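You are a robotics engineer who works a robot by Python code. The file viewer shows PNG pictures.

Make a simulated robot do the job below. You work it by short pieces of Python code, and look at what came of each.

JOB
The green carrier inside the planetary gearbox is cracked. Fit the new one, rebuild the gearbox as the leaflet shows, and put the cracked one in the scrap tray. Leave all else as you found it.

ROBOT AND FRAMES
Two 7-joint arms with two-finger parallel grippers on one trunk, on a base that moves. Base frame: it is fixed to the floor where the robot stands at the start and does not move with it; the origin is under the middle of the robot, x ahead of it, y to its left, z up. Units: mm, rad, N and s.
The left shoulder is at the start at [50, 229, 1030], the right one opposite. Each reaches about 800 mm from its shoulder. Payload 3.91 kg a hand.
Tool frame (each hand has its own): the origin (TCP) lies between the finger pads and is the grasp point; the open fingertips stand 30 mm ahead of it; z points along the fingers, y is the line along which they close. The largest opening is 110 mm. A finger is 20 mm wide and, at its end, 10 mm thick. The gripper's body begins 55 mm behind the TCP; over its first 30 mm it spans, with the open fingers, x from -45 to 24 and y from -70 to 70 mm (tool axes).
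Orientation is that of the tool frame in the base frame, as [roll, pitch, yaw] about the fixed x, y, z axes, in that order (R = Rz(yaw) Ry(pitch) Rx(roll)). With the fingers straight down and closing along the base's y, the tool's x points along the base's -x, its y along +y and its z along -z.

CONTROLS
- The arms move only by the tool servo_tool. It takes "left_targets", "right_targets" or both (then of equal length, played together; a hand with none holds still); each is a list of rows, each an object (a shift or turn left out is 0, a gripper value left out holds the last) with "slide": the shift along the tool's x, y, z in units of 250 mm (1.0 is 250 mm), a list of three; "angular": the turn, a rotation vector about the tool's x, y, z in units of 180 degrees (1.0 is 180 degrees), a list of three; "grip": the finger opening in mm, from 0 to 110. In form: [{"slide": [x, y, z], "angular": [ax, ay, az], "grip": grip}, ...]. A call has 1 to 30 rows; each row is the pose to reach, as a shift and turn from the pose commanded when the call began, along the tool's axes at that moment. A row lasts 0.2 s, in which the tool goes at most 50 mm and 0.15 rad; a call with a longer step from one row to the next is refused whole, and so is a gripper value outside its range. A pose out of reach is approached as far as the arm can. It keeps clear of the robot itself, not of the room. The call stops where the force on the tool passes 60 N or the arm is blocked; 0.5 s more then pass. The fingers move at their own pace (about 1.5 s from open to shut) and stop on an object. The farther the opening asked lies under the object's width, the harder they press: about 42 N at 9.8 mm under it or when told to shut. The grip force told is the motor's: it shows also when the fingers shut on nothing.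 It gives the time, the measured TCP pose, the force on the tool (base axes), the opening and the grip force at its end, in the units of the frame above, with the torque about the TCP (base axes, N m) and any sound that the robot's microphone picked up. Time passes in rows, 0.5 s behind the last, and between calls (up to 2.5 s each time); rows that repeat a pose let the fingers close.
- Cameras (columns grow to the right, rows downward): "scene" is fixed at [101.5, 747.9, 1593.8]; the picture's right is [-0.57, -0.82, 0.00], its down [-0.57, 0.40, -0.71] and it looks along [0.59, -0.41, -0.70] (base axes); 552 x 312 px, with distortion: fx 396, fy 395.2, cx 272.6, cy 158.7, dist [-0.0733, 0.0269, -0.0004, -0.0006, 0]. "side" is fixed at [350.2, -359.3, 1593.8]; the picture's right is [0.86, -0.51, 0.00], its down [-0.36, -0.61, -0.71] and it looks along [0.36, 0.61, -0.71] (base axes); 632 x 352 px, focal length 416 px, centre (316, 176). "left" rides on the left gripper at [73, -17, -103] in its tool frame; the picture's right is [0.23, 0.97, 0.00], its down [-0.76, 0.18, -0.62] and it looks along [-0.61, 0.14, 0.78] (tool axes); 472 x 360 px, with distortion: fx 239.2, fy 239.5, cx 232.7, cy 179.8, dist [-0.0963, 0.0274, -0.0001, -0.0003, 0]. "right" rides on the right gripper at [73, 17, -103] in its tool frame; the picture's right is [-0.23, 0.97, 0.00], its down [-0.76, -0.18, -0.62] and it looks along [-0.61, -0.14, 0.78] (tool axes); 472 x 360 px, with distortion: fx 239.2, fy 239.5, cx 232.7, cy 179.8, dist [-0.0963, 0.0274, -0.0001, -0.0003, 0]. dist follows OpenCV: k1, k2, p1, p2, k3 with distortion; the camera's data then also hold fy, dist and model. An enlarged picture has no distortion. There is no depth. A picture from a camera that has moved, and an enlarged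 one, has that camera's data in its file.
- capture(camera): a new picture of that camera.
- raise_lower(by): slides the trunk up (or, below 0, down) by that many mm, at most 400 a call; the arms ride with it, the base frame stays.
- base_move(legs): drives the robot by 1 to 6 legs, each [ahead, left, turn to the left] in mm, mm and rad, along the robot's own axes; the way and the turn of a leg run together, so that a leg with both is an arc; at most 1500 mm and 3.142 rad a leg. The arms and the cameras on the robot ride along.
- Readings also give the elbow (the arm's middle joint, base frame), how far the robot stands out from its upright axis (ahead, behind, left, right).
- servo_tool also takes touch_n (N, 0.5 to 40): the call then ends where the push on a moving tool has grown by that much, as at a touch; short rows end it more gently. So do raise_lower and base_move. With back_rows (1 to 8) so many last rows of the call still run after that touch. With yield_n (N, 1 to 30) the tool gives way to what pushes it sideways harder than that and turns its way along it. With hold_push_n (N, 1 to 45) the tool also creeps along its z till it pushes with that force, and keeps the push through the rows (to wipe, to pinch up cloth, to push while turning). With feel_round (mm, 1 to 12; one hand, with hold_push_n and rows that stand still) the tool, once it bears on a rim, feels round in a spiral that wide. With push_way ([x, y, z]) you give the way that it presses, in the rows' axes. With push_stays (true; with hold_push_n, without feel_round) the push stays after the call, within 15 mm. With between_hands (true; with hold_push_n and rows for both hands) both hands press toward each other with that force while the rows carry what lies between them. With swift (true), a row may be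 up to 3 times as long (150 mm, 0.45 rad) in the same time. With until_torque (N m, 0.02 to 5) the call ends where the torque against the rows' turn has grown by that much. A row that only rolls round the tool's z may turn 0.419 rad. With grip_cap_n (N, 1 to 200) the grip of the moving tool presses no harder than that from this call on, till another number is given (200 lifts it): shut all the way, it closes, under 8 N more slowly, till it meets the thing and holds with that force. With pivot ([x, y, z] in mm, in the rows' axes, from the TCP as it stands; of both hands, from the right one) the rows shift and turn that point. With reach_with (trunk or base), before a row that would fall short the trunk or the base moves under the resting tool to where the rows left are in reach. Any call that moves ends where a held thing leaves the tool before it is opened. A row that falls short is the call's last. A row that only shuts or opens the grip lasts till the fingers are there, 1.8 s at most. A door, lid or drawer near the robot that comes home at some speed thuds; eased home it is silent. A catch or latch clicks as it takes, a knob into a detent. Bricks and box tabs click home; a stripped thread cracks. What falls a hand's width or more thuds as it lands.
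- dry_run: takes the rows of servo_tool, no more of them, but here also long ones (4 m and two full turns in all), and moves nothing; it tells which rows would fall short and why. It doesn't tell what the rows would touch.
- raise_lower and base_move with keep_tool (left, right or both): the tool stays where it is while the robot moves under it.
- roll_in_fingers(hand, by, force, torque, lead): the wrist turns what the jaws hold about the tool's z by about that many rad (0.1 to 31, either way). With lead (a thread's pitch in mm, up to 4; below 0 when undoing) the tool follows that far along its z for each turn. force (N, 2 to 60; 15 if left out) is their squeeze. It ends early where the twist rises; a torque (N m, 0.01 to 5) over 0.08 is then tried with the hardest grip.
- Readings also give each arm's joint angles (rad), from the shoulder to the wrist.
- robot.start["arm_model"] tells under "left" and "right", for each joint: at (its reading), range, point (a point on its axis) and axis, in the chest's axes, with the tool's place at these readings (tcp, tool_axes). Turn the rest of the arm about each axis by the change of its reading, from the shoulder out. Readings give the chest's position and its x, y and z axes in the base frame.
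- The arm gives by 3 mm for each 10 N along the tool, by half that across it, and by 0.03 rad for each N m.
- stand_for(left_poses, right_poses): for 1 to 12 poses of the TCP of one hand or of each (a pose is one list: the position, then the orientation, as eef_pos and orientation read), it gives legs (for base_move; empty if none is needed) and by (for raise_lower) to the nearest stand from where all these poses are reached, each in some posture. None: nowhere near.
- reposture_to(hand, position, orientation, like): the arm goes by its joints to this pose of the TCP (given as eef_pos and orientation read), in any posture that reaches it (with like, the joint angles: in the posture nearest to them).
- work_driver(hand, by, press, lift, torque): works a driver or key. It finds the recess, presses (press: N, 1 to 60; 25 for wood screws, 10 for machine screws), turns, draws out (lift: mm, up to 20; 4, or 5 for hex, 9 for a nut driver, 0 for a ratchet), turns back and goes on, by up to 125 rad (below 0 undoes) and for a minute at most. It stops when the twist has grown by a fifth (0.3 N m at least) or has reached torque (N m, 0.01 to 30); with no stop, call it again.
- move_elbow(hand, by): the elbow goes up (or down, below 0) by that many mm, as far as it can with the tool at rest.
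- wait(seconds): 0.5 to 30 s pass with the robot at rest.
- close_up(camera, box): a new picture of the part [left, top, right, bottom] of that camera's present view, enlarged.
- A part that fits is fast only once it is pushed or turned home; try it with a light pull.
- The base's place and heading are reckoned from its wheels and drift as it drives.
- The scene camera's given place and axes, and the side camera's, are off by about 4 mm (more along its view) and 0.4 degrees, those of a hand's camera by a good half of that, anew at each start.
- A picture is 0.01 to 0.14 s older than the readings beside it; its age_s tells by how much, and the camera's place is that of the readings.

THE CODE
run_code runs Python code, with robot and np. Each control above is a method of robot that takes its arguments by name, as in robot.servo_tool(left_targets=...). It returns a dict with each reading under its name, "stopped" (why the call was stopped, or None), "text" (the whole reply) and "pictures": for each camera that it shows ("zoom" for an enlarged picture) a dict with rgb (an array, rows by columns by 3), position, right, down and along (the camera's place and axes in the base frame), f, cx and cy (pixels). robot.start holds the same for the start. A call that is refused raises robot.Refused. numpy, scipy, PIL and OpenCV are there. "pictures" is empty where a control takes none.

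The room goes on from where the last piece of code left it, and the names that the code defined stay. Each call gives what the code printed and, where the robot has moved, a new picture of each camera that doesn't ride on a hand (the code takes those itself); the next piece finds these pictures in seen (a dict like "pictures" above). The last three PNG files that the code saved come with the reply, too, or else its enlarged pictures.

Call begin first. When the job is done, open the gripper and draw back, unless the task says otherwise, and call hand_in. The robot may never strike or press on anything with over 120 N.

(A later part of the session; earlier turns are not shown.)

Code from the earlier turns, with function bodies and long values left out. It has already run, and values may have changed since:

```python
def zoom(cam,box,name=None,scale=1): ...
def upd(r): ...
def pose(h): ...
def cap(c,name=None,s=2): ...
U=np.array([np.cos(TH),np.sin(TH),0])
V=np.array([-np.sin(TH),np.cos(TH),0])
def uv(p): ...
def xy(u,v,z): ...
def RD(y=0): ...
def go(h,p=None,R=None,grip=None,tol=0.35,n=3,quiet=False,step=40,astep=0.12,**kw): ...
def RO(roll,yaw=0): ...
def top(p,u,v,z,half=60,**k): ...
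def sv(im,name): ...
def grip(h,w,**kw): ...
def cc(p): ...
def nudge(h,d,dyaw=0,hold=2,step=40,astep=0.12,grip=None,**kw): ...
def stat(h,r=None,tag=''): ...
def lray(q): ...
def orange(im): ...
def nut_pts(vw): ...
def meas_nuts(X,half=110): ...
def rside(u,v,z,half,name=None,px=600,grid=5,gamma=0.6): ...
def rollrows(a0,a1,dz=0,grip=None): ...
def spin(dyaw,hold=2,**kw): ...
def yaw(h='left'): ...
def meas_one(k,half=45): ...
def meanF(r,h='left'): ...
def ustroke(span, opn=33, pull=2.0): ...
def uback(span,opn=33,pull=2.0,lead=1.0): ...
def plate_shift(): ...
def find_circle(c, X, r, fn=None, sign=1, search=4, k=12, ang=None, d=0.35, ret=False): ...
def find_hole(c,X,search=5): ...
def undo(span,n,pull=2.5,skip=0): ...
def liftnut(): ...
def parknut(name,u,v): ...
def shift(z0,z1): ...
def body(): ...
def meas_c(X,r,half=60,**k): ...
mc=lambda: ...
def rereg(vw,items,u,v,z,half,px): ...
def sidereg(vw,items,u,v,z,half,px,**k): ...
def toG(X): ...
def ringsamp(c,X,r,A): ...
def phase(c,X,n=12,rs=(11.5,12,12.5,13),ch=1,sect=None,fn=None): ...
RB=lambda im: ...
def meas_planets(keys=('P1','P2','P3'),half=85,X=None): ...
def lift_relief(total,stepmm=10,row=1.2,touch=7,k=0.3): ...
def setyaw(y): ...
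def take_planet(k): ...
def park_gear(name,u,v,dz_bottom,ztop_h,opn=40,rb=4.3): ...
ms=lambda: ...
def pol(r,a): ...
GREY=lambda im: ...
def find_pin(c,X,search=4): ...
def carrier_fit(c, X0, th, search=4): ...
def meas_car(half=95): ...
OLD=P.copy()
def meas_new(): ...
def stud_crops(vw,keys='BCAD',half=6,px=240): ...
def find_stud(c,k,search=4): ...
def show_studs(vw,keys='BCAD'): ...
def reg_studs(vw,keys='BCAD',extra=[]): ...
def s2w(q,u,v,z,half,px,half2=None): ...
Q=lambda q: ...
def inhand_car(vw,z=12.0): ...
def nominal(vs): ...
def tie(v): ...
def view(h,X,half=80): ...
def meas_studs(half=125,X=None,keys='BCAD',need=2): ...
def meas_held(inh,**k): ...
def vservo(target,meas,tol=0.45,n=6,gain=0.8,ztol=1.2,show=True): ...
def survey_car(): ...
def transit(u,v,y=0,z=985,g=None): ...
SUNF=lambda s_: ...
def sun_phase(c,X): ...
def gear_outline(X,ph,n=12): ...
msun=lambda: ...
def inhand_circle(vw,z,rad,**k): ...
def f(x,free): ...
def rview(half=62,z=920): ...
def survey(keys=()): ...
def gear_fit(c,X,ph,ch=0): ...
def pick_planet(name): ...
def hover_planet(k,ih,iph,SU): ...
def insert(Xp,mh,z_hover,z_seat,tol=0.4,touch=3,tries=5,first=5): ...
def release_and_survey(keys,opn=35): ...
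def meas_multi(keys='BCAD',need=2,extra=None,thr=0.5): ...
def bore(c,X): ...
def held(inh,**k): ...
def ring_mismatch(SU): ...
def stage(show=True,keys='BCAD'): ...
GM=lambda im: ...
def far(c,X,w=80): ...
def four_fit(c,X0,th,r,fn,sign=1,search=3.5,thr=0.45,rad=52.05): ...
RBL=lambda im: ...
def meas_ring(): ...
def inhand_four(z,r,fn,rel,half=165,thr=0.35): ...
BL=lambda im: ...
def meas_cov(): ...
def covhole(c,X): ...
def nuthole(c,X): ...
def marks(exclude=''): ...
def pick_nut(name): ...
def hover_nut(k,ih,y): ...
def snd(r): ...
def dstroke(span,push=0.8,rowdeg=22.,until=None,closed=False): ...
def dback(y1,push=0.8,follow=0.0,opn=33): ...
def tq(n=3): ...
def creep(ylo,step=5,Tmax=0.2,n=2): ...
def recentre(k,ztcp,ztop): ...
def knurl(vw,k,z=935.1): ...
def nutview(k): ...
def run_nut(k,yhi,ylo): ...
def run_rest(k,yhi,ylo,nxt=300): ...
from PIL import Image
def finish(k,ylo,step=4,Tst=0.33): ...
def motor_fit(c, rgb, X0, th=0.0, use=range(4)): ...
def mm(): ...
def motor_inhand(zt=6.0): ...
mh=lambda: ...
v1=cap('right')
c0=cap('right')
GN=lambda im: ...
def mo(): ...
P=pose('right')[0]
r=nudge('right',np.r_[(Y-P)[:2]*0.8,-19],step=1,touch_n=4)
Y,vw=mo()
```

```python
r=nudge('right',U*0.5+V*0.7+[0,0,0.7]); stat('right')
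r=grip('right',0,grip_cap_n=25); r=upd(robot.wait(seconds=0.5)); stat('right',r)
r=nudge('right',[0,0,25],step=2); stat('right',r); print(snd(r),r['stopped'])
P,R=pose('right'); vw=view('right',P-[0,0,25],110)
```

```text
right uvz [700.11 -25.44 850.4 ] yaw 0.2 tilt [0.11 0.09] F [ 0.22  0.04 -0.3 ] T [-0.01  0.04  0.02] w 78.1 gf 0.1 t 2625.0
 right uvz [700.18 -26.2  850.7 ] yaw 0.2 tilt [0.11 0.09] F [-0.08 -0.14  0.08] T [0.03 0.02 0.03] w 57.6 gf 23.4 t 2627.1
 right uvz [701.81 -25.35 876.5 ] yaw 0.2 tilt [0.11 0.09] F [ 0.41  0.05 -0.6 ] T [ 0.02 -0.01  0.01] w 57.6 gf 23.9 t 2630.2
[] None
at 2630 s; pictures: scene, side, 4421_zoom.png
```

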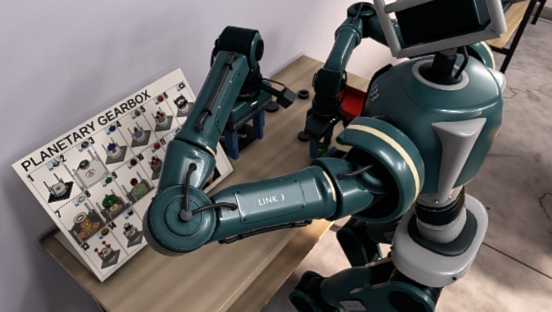

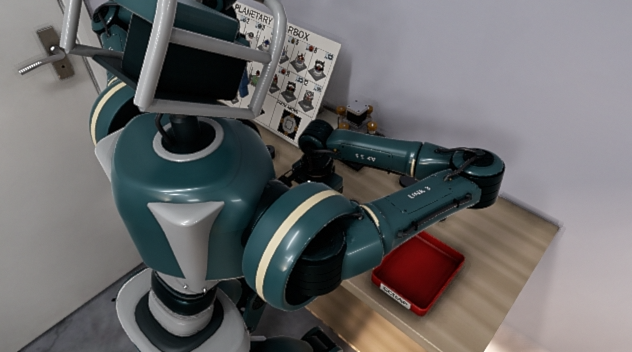

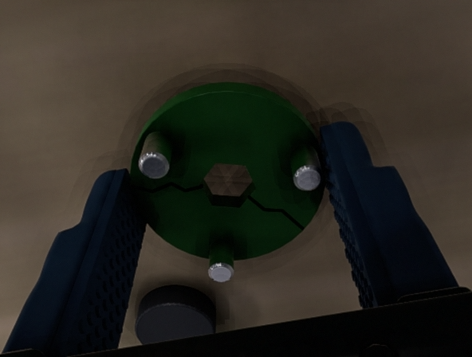

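```python
nudge('right',[0,0,45],step=6)
go('right',xy(738,-288,920),RD(0),n=0,quiet=True,step=12); stat('right')
v1=cap('right'); v1['pose']=pose('right'); v1['hand']='right'; tie(v1)
sv(top(cc(v1),735,-290,850,110,px=660,grid=20),'tray.png')
Image.fromarray(v1['rgb']).resize((944,720)).save('a.png')
```

```text
right uvz [ 737.6  -288.08  919.1 ] yaw 0.2 tilt [0.11 0.09] F [ 0.38  0.2  -0.3 ] T [-0.01  0.    0.  ] w 57.6 gf 24.1 t 2637.4
at 2637 s; pictures: scene, side, tray.png, a.png
```

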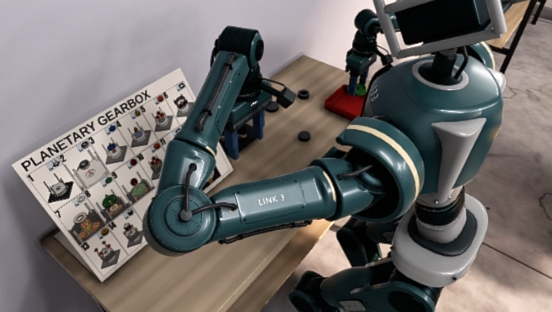

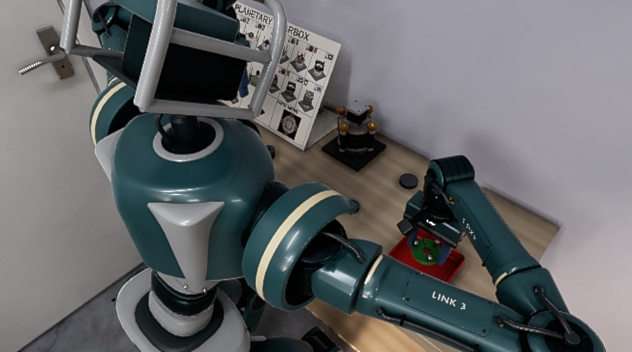

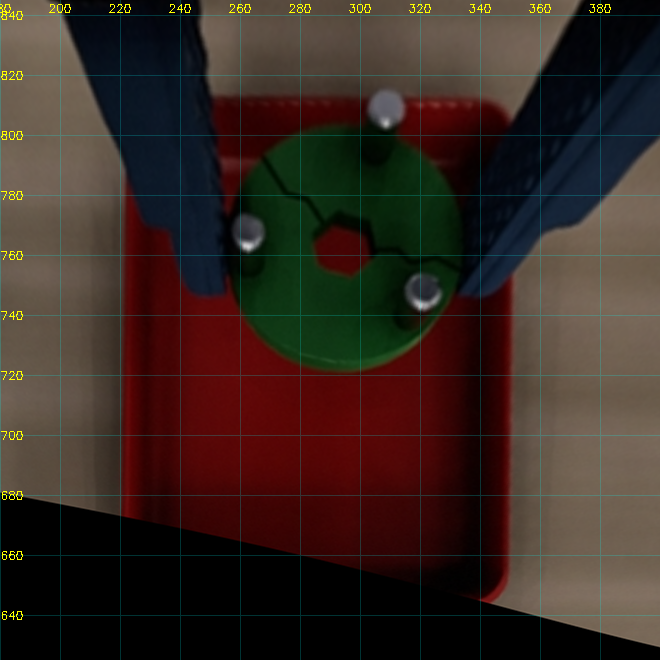

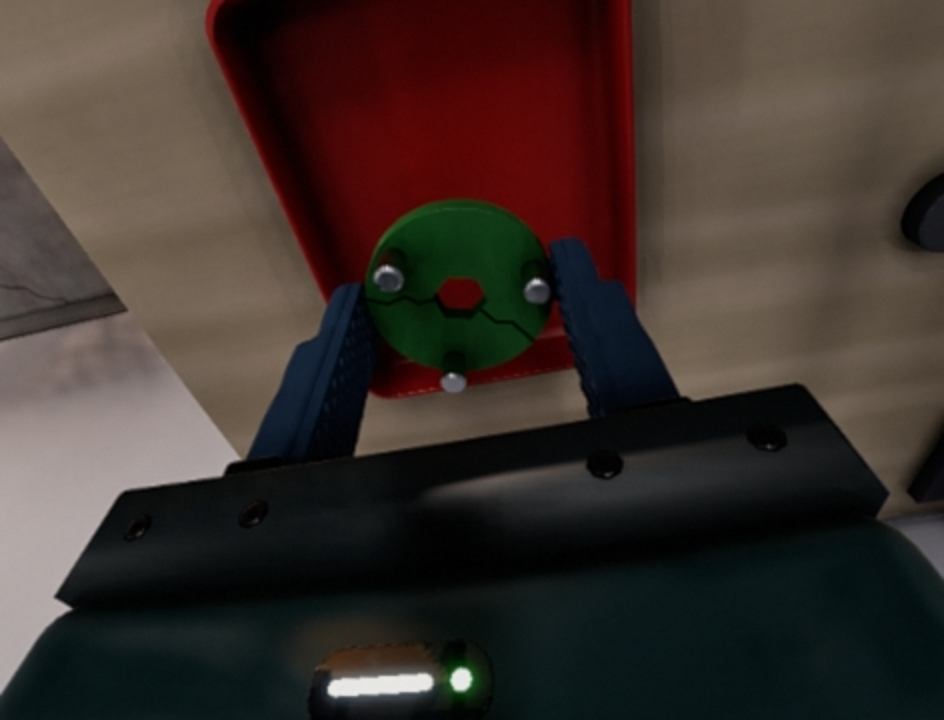

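```python
P=pose('right')[0]; r=nudge('right',xy(731,-286,866)-P,step=4,touch_n=4); print(r['stopped']); stat('right')
r=nudge('right',[0,0,-18],step=1,touch_n=3); print(r['stopped'],meanF(r)); stat('right')
assert r['stopped'] and pose('right')[0][2]<858
r=grip('right',69); print(snd(r)); 
r=nudge('right',[0,0,40],step=3); print(snd(r),r['stopped']); r=nudge('right',[0,0,80],step=10); stat('right')
v1=cap('right'); v1['pose']=pose('right'); v1['hand']='right'; tie(v1)
sv(top(cc(v1),735,-290,850,110,px=660,grid=20),'tray.png')
```

```text
None
 right uvz [ 731.39 -284.47  864.3 ] yaw 0.2 tilt [0.11 0.09] F [ 0.72  0.3  -0.5 ] T [0.01 0.04 0.02] w 57.6 gf 23.8 t 2640.8
stopped in row 14 (right hand): the force on the tool changed by as much as was asked; the commanded pose now lies on the row's line, as far along as the tool got [ 0.07 -0.44 -0.2 ]
 right uvz [ 730.22 -285.88  854.6 ] yaw 0.2 tilt [0.11 0.09] F [-0.12 -0.38  0.5 ] T [-0.    0.02  0.  ] w 57.6 gf 23.8 t 2644.1
[]
[] None
 right uvz [ 730.66 -287.17  973.2 ] yaw 0.2 tilt [0.11 0.09] F [0.5  0.26 0.7 ] T [ 0.02 -0.01  0.  ] w 68.5 gf 0.0 t 2650.5
at 2651 s; pictures: scene, side, tray.png
```

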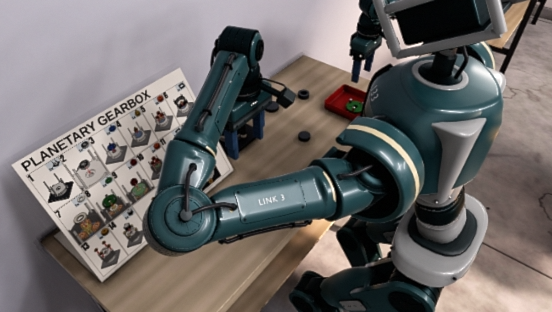

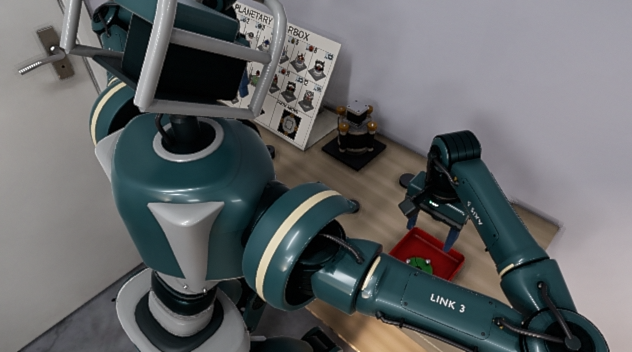

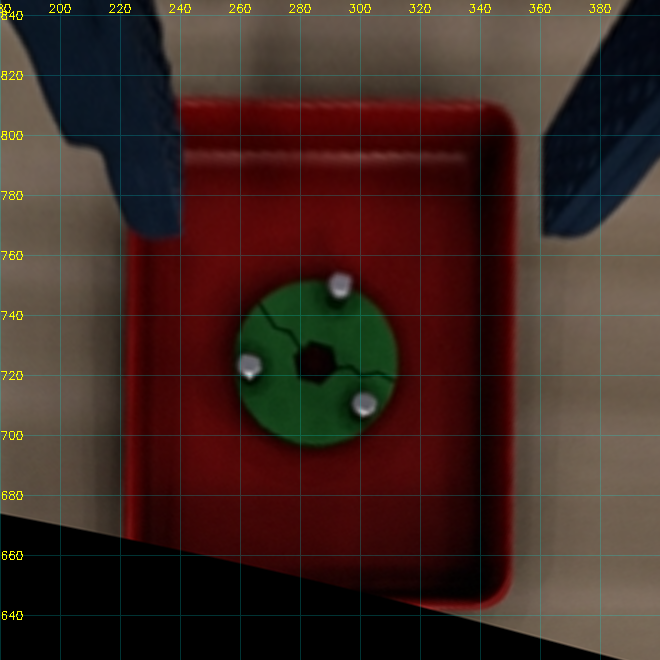

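```python
go('right',xy(720,-270,1045),RD(0),n=0,quiet=True,step=20,grip=100)
grip('left',100)
r=upd(robot.base_move(legs=[[-380,0,0]])); print(r['stopped'], snd(r)); stat('left'); stat('right')
S=robot.start['pictures']
a=cap('scene')['rgb']; b=cap('side')['rgb']
Image.fromarray(np.vstack([S['scene']['rgb'],a])).resize((1104,1248),Image.LANCZOS).save('cmp_scene.png')
Image.fromarray(np.vstack([S['side']['rgb'],b])).resize((1106,1232),Image.LANCZOS).save('cmp_side.png')
z=zoom('side',[290,80,410,180]); Image.fromarray(z['rgb']).save('gb.png')
```

```text
None []
 left uvz [ 349.99  251.71 1079.6 ] yaw -0.9 tilt [-0.11  0.32] F [-0.46 -0.48  0.  ] T [0.01 0.01 0.  ] w 99.2 gf 0.0 t 2655.8
 right uvz [ 346.37 -268.03 1045.  ] yaw -0.9 tilt [-0.12 -0.15] F [-0.48  0.46  0.8 ] T [-0.    0.06  0.  ] w 100.5 gf 0.1 t 2655.8
at 2656 s; pictures: scene, side, cmp_scene.png, cmp_side.png, gb.png
```

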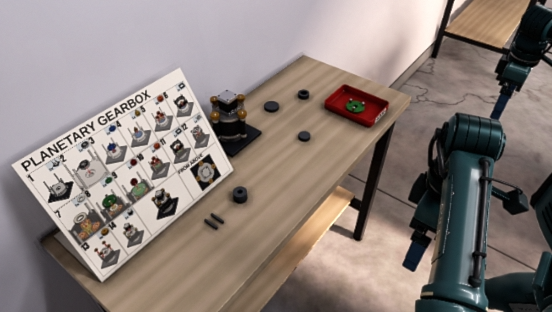

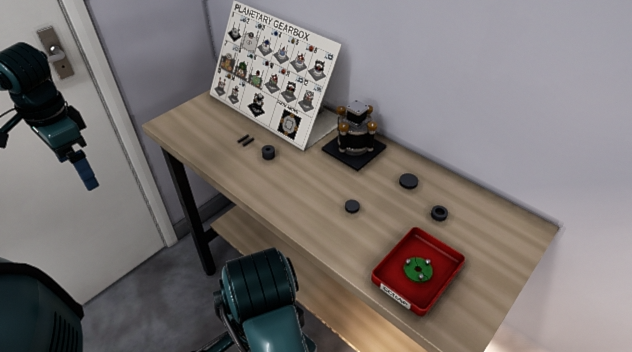

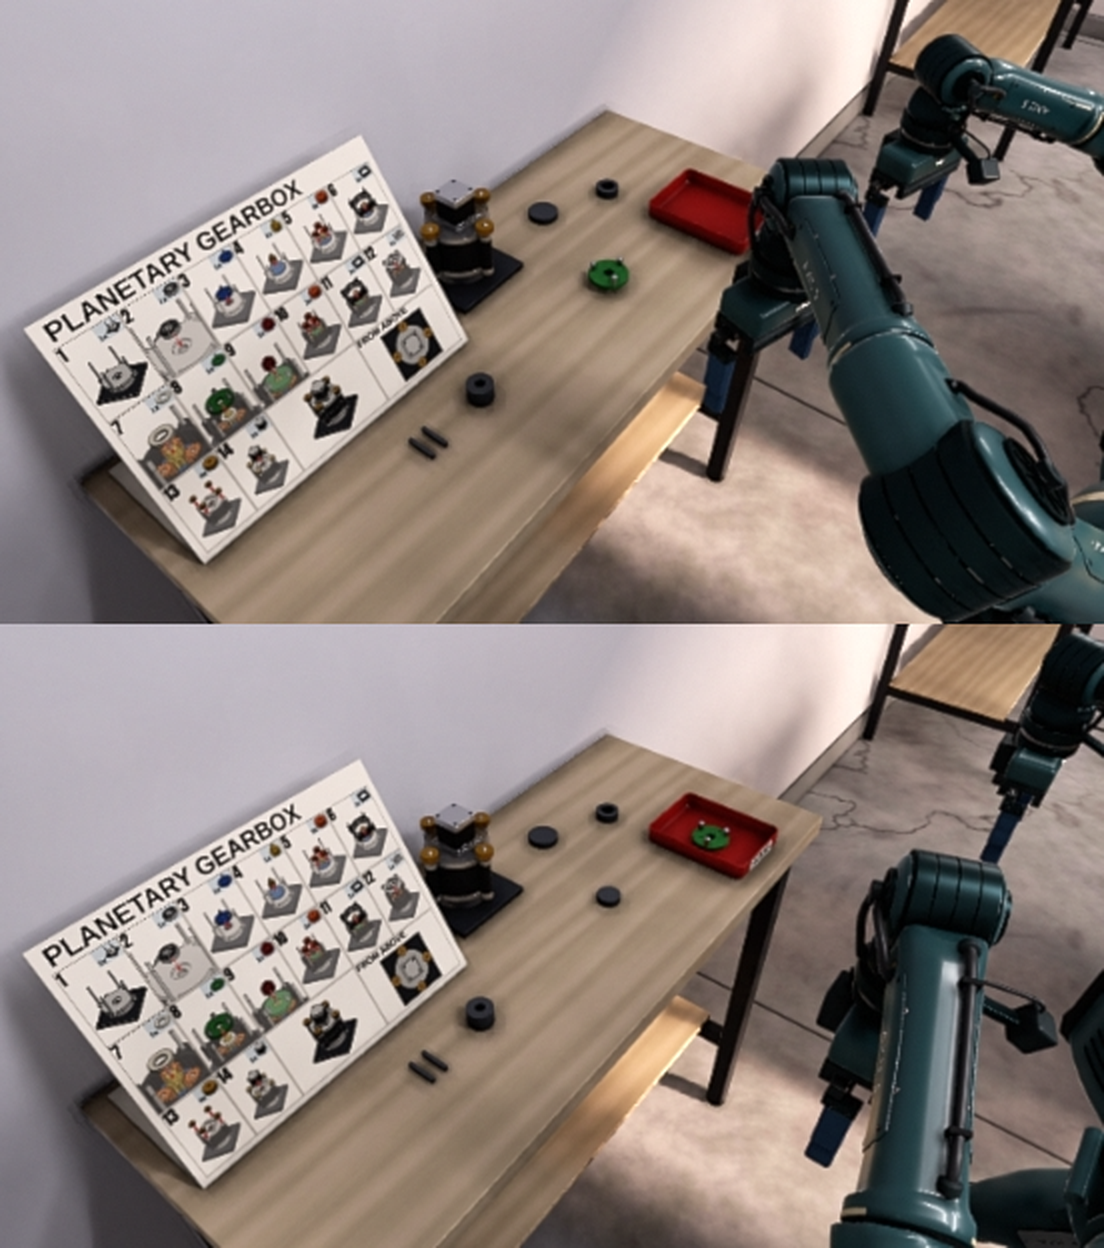

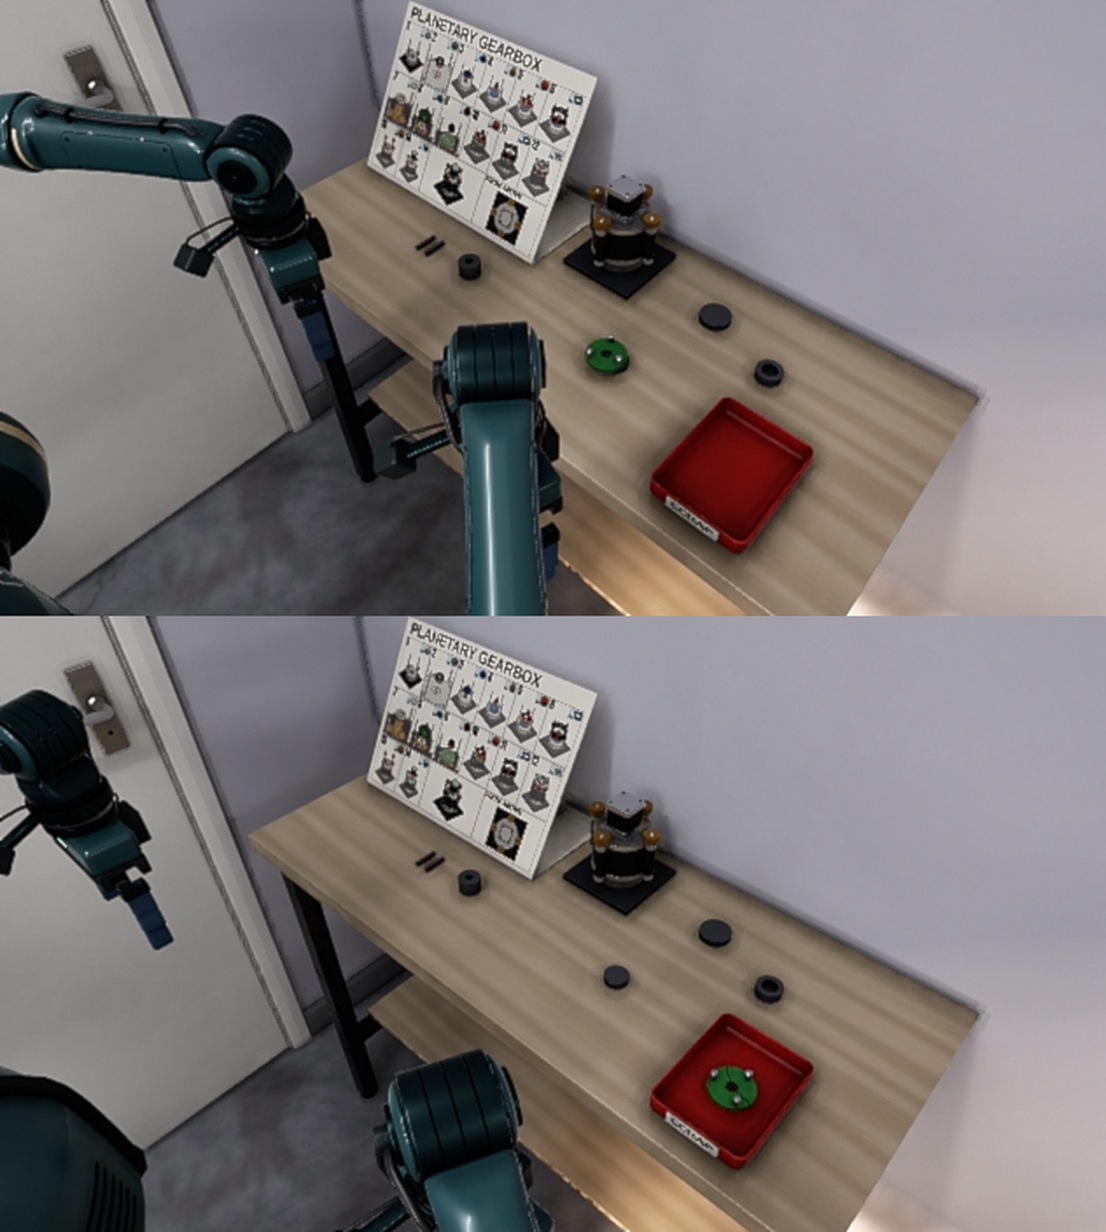

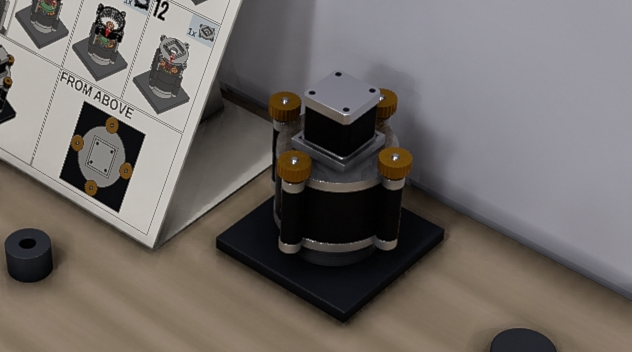

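Request:
hand_in()

```text
Handed in.
```

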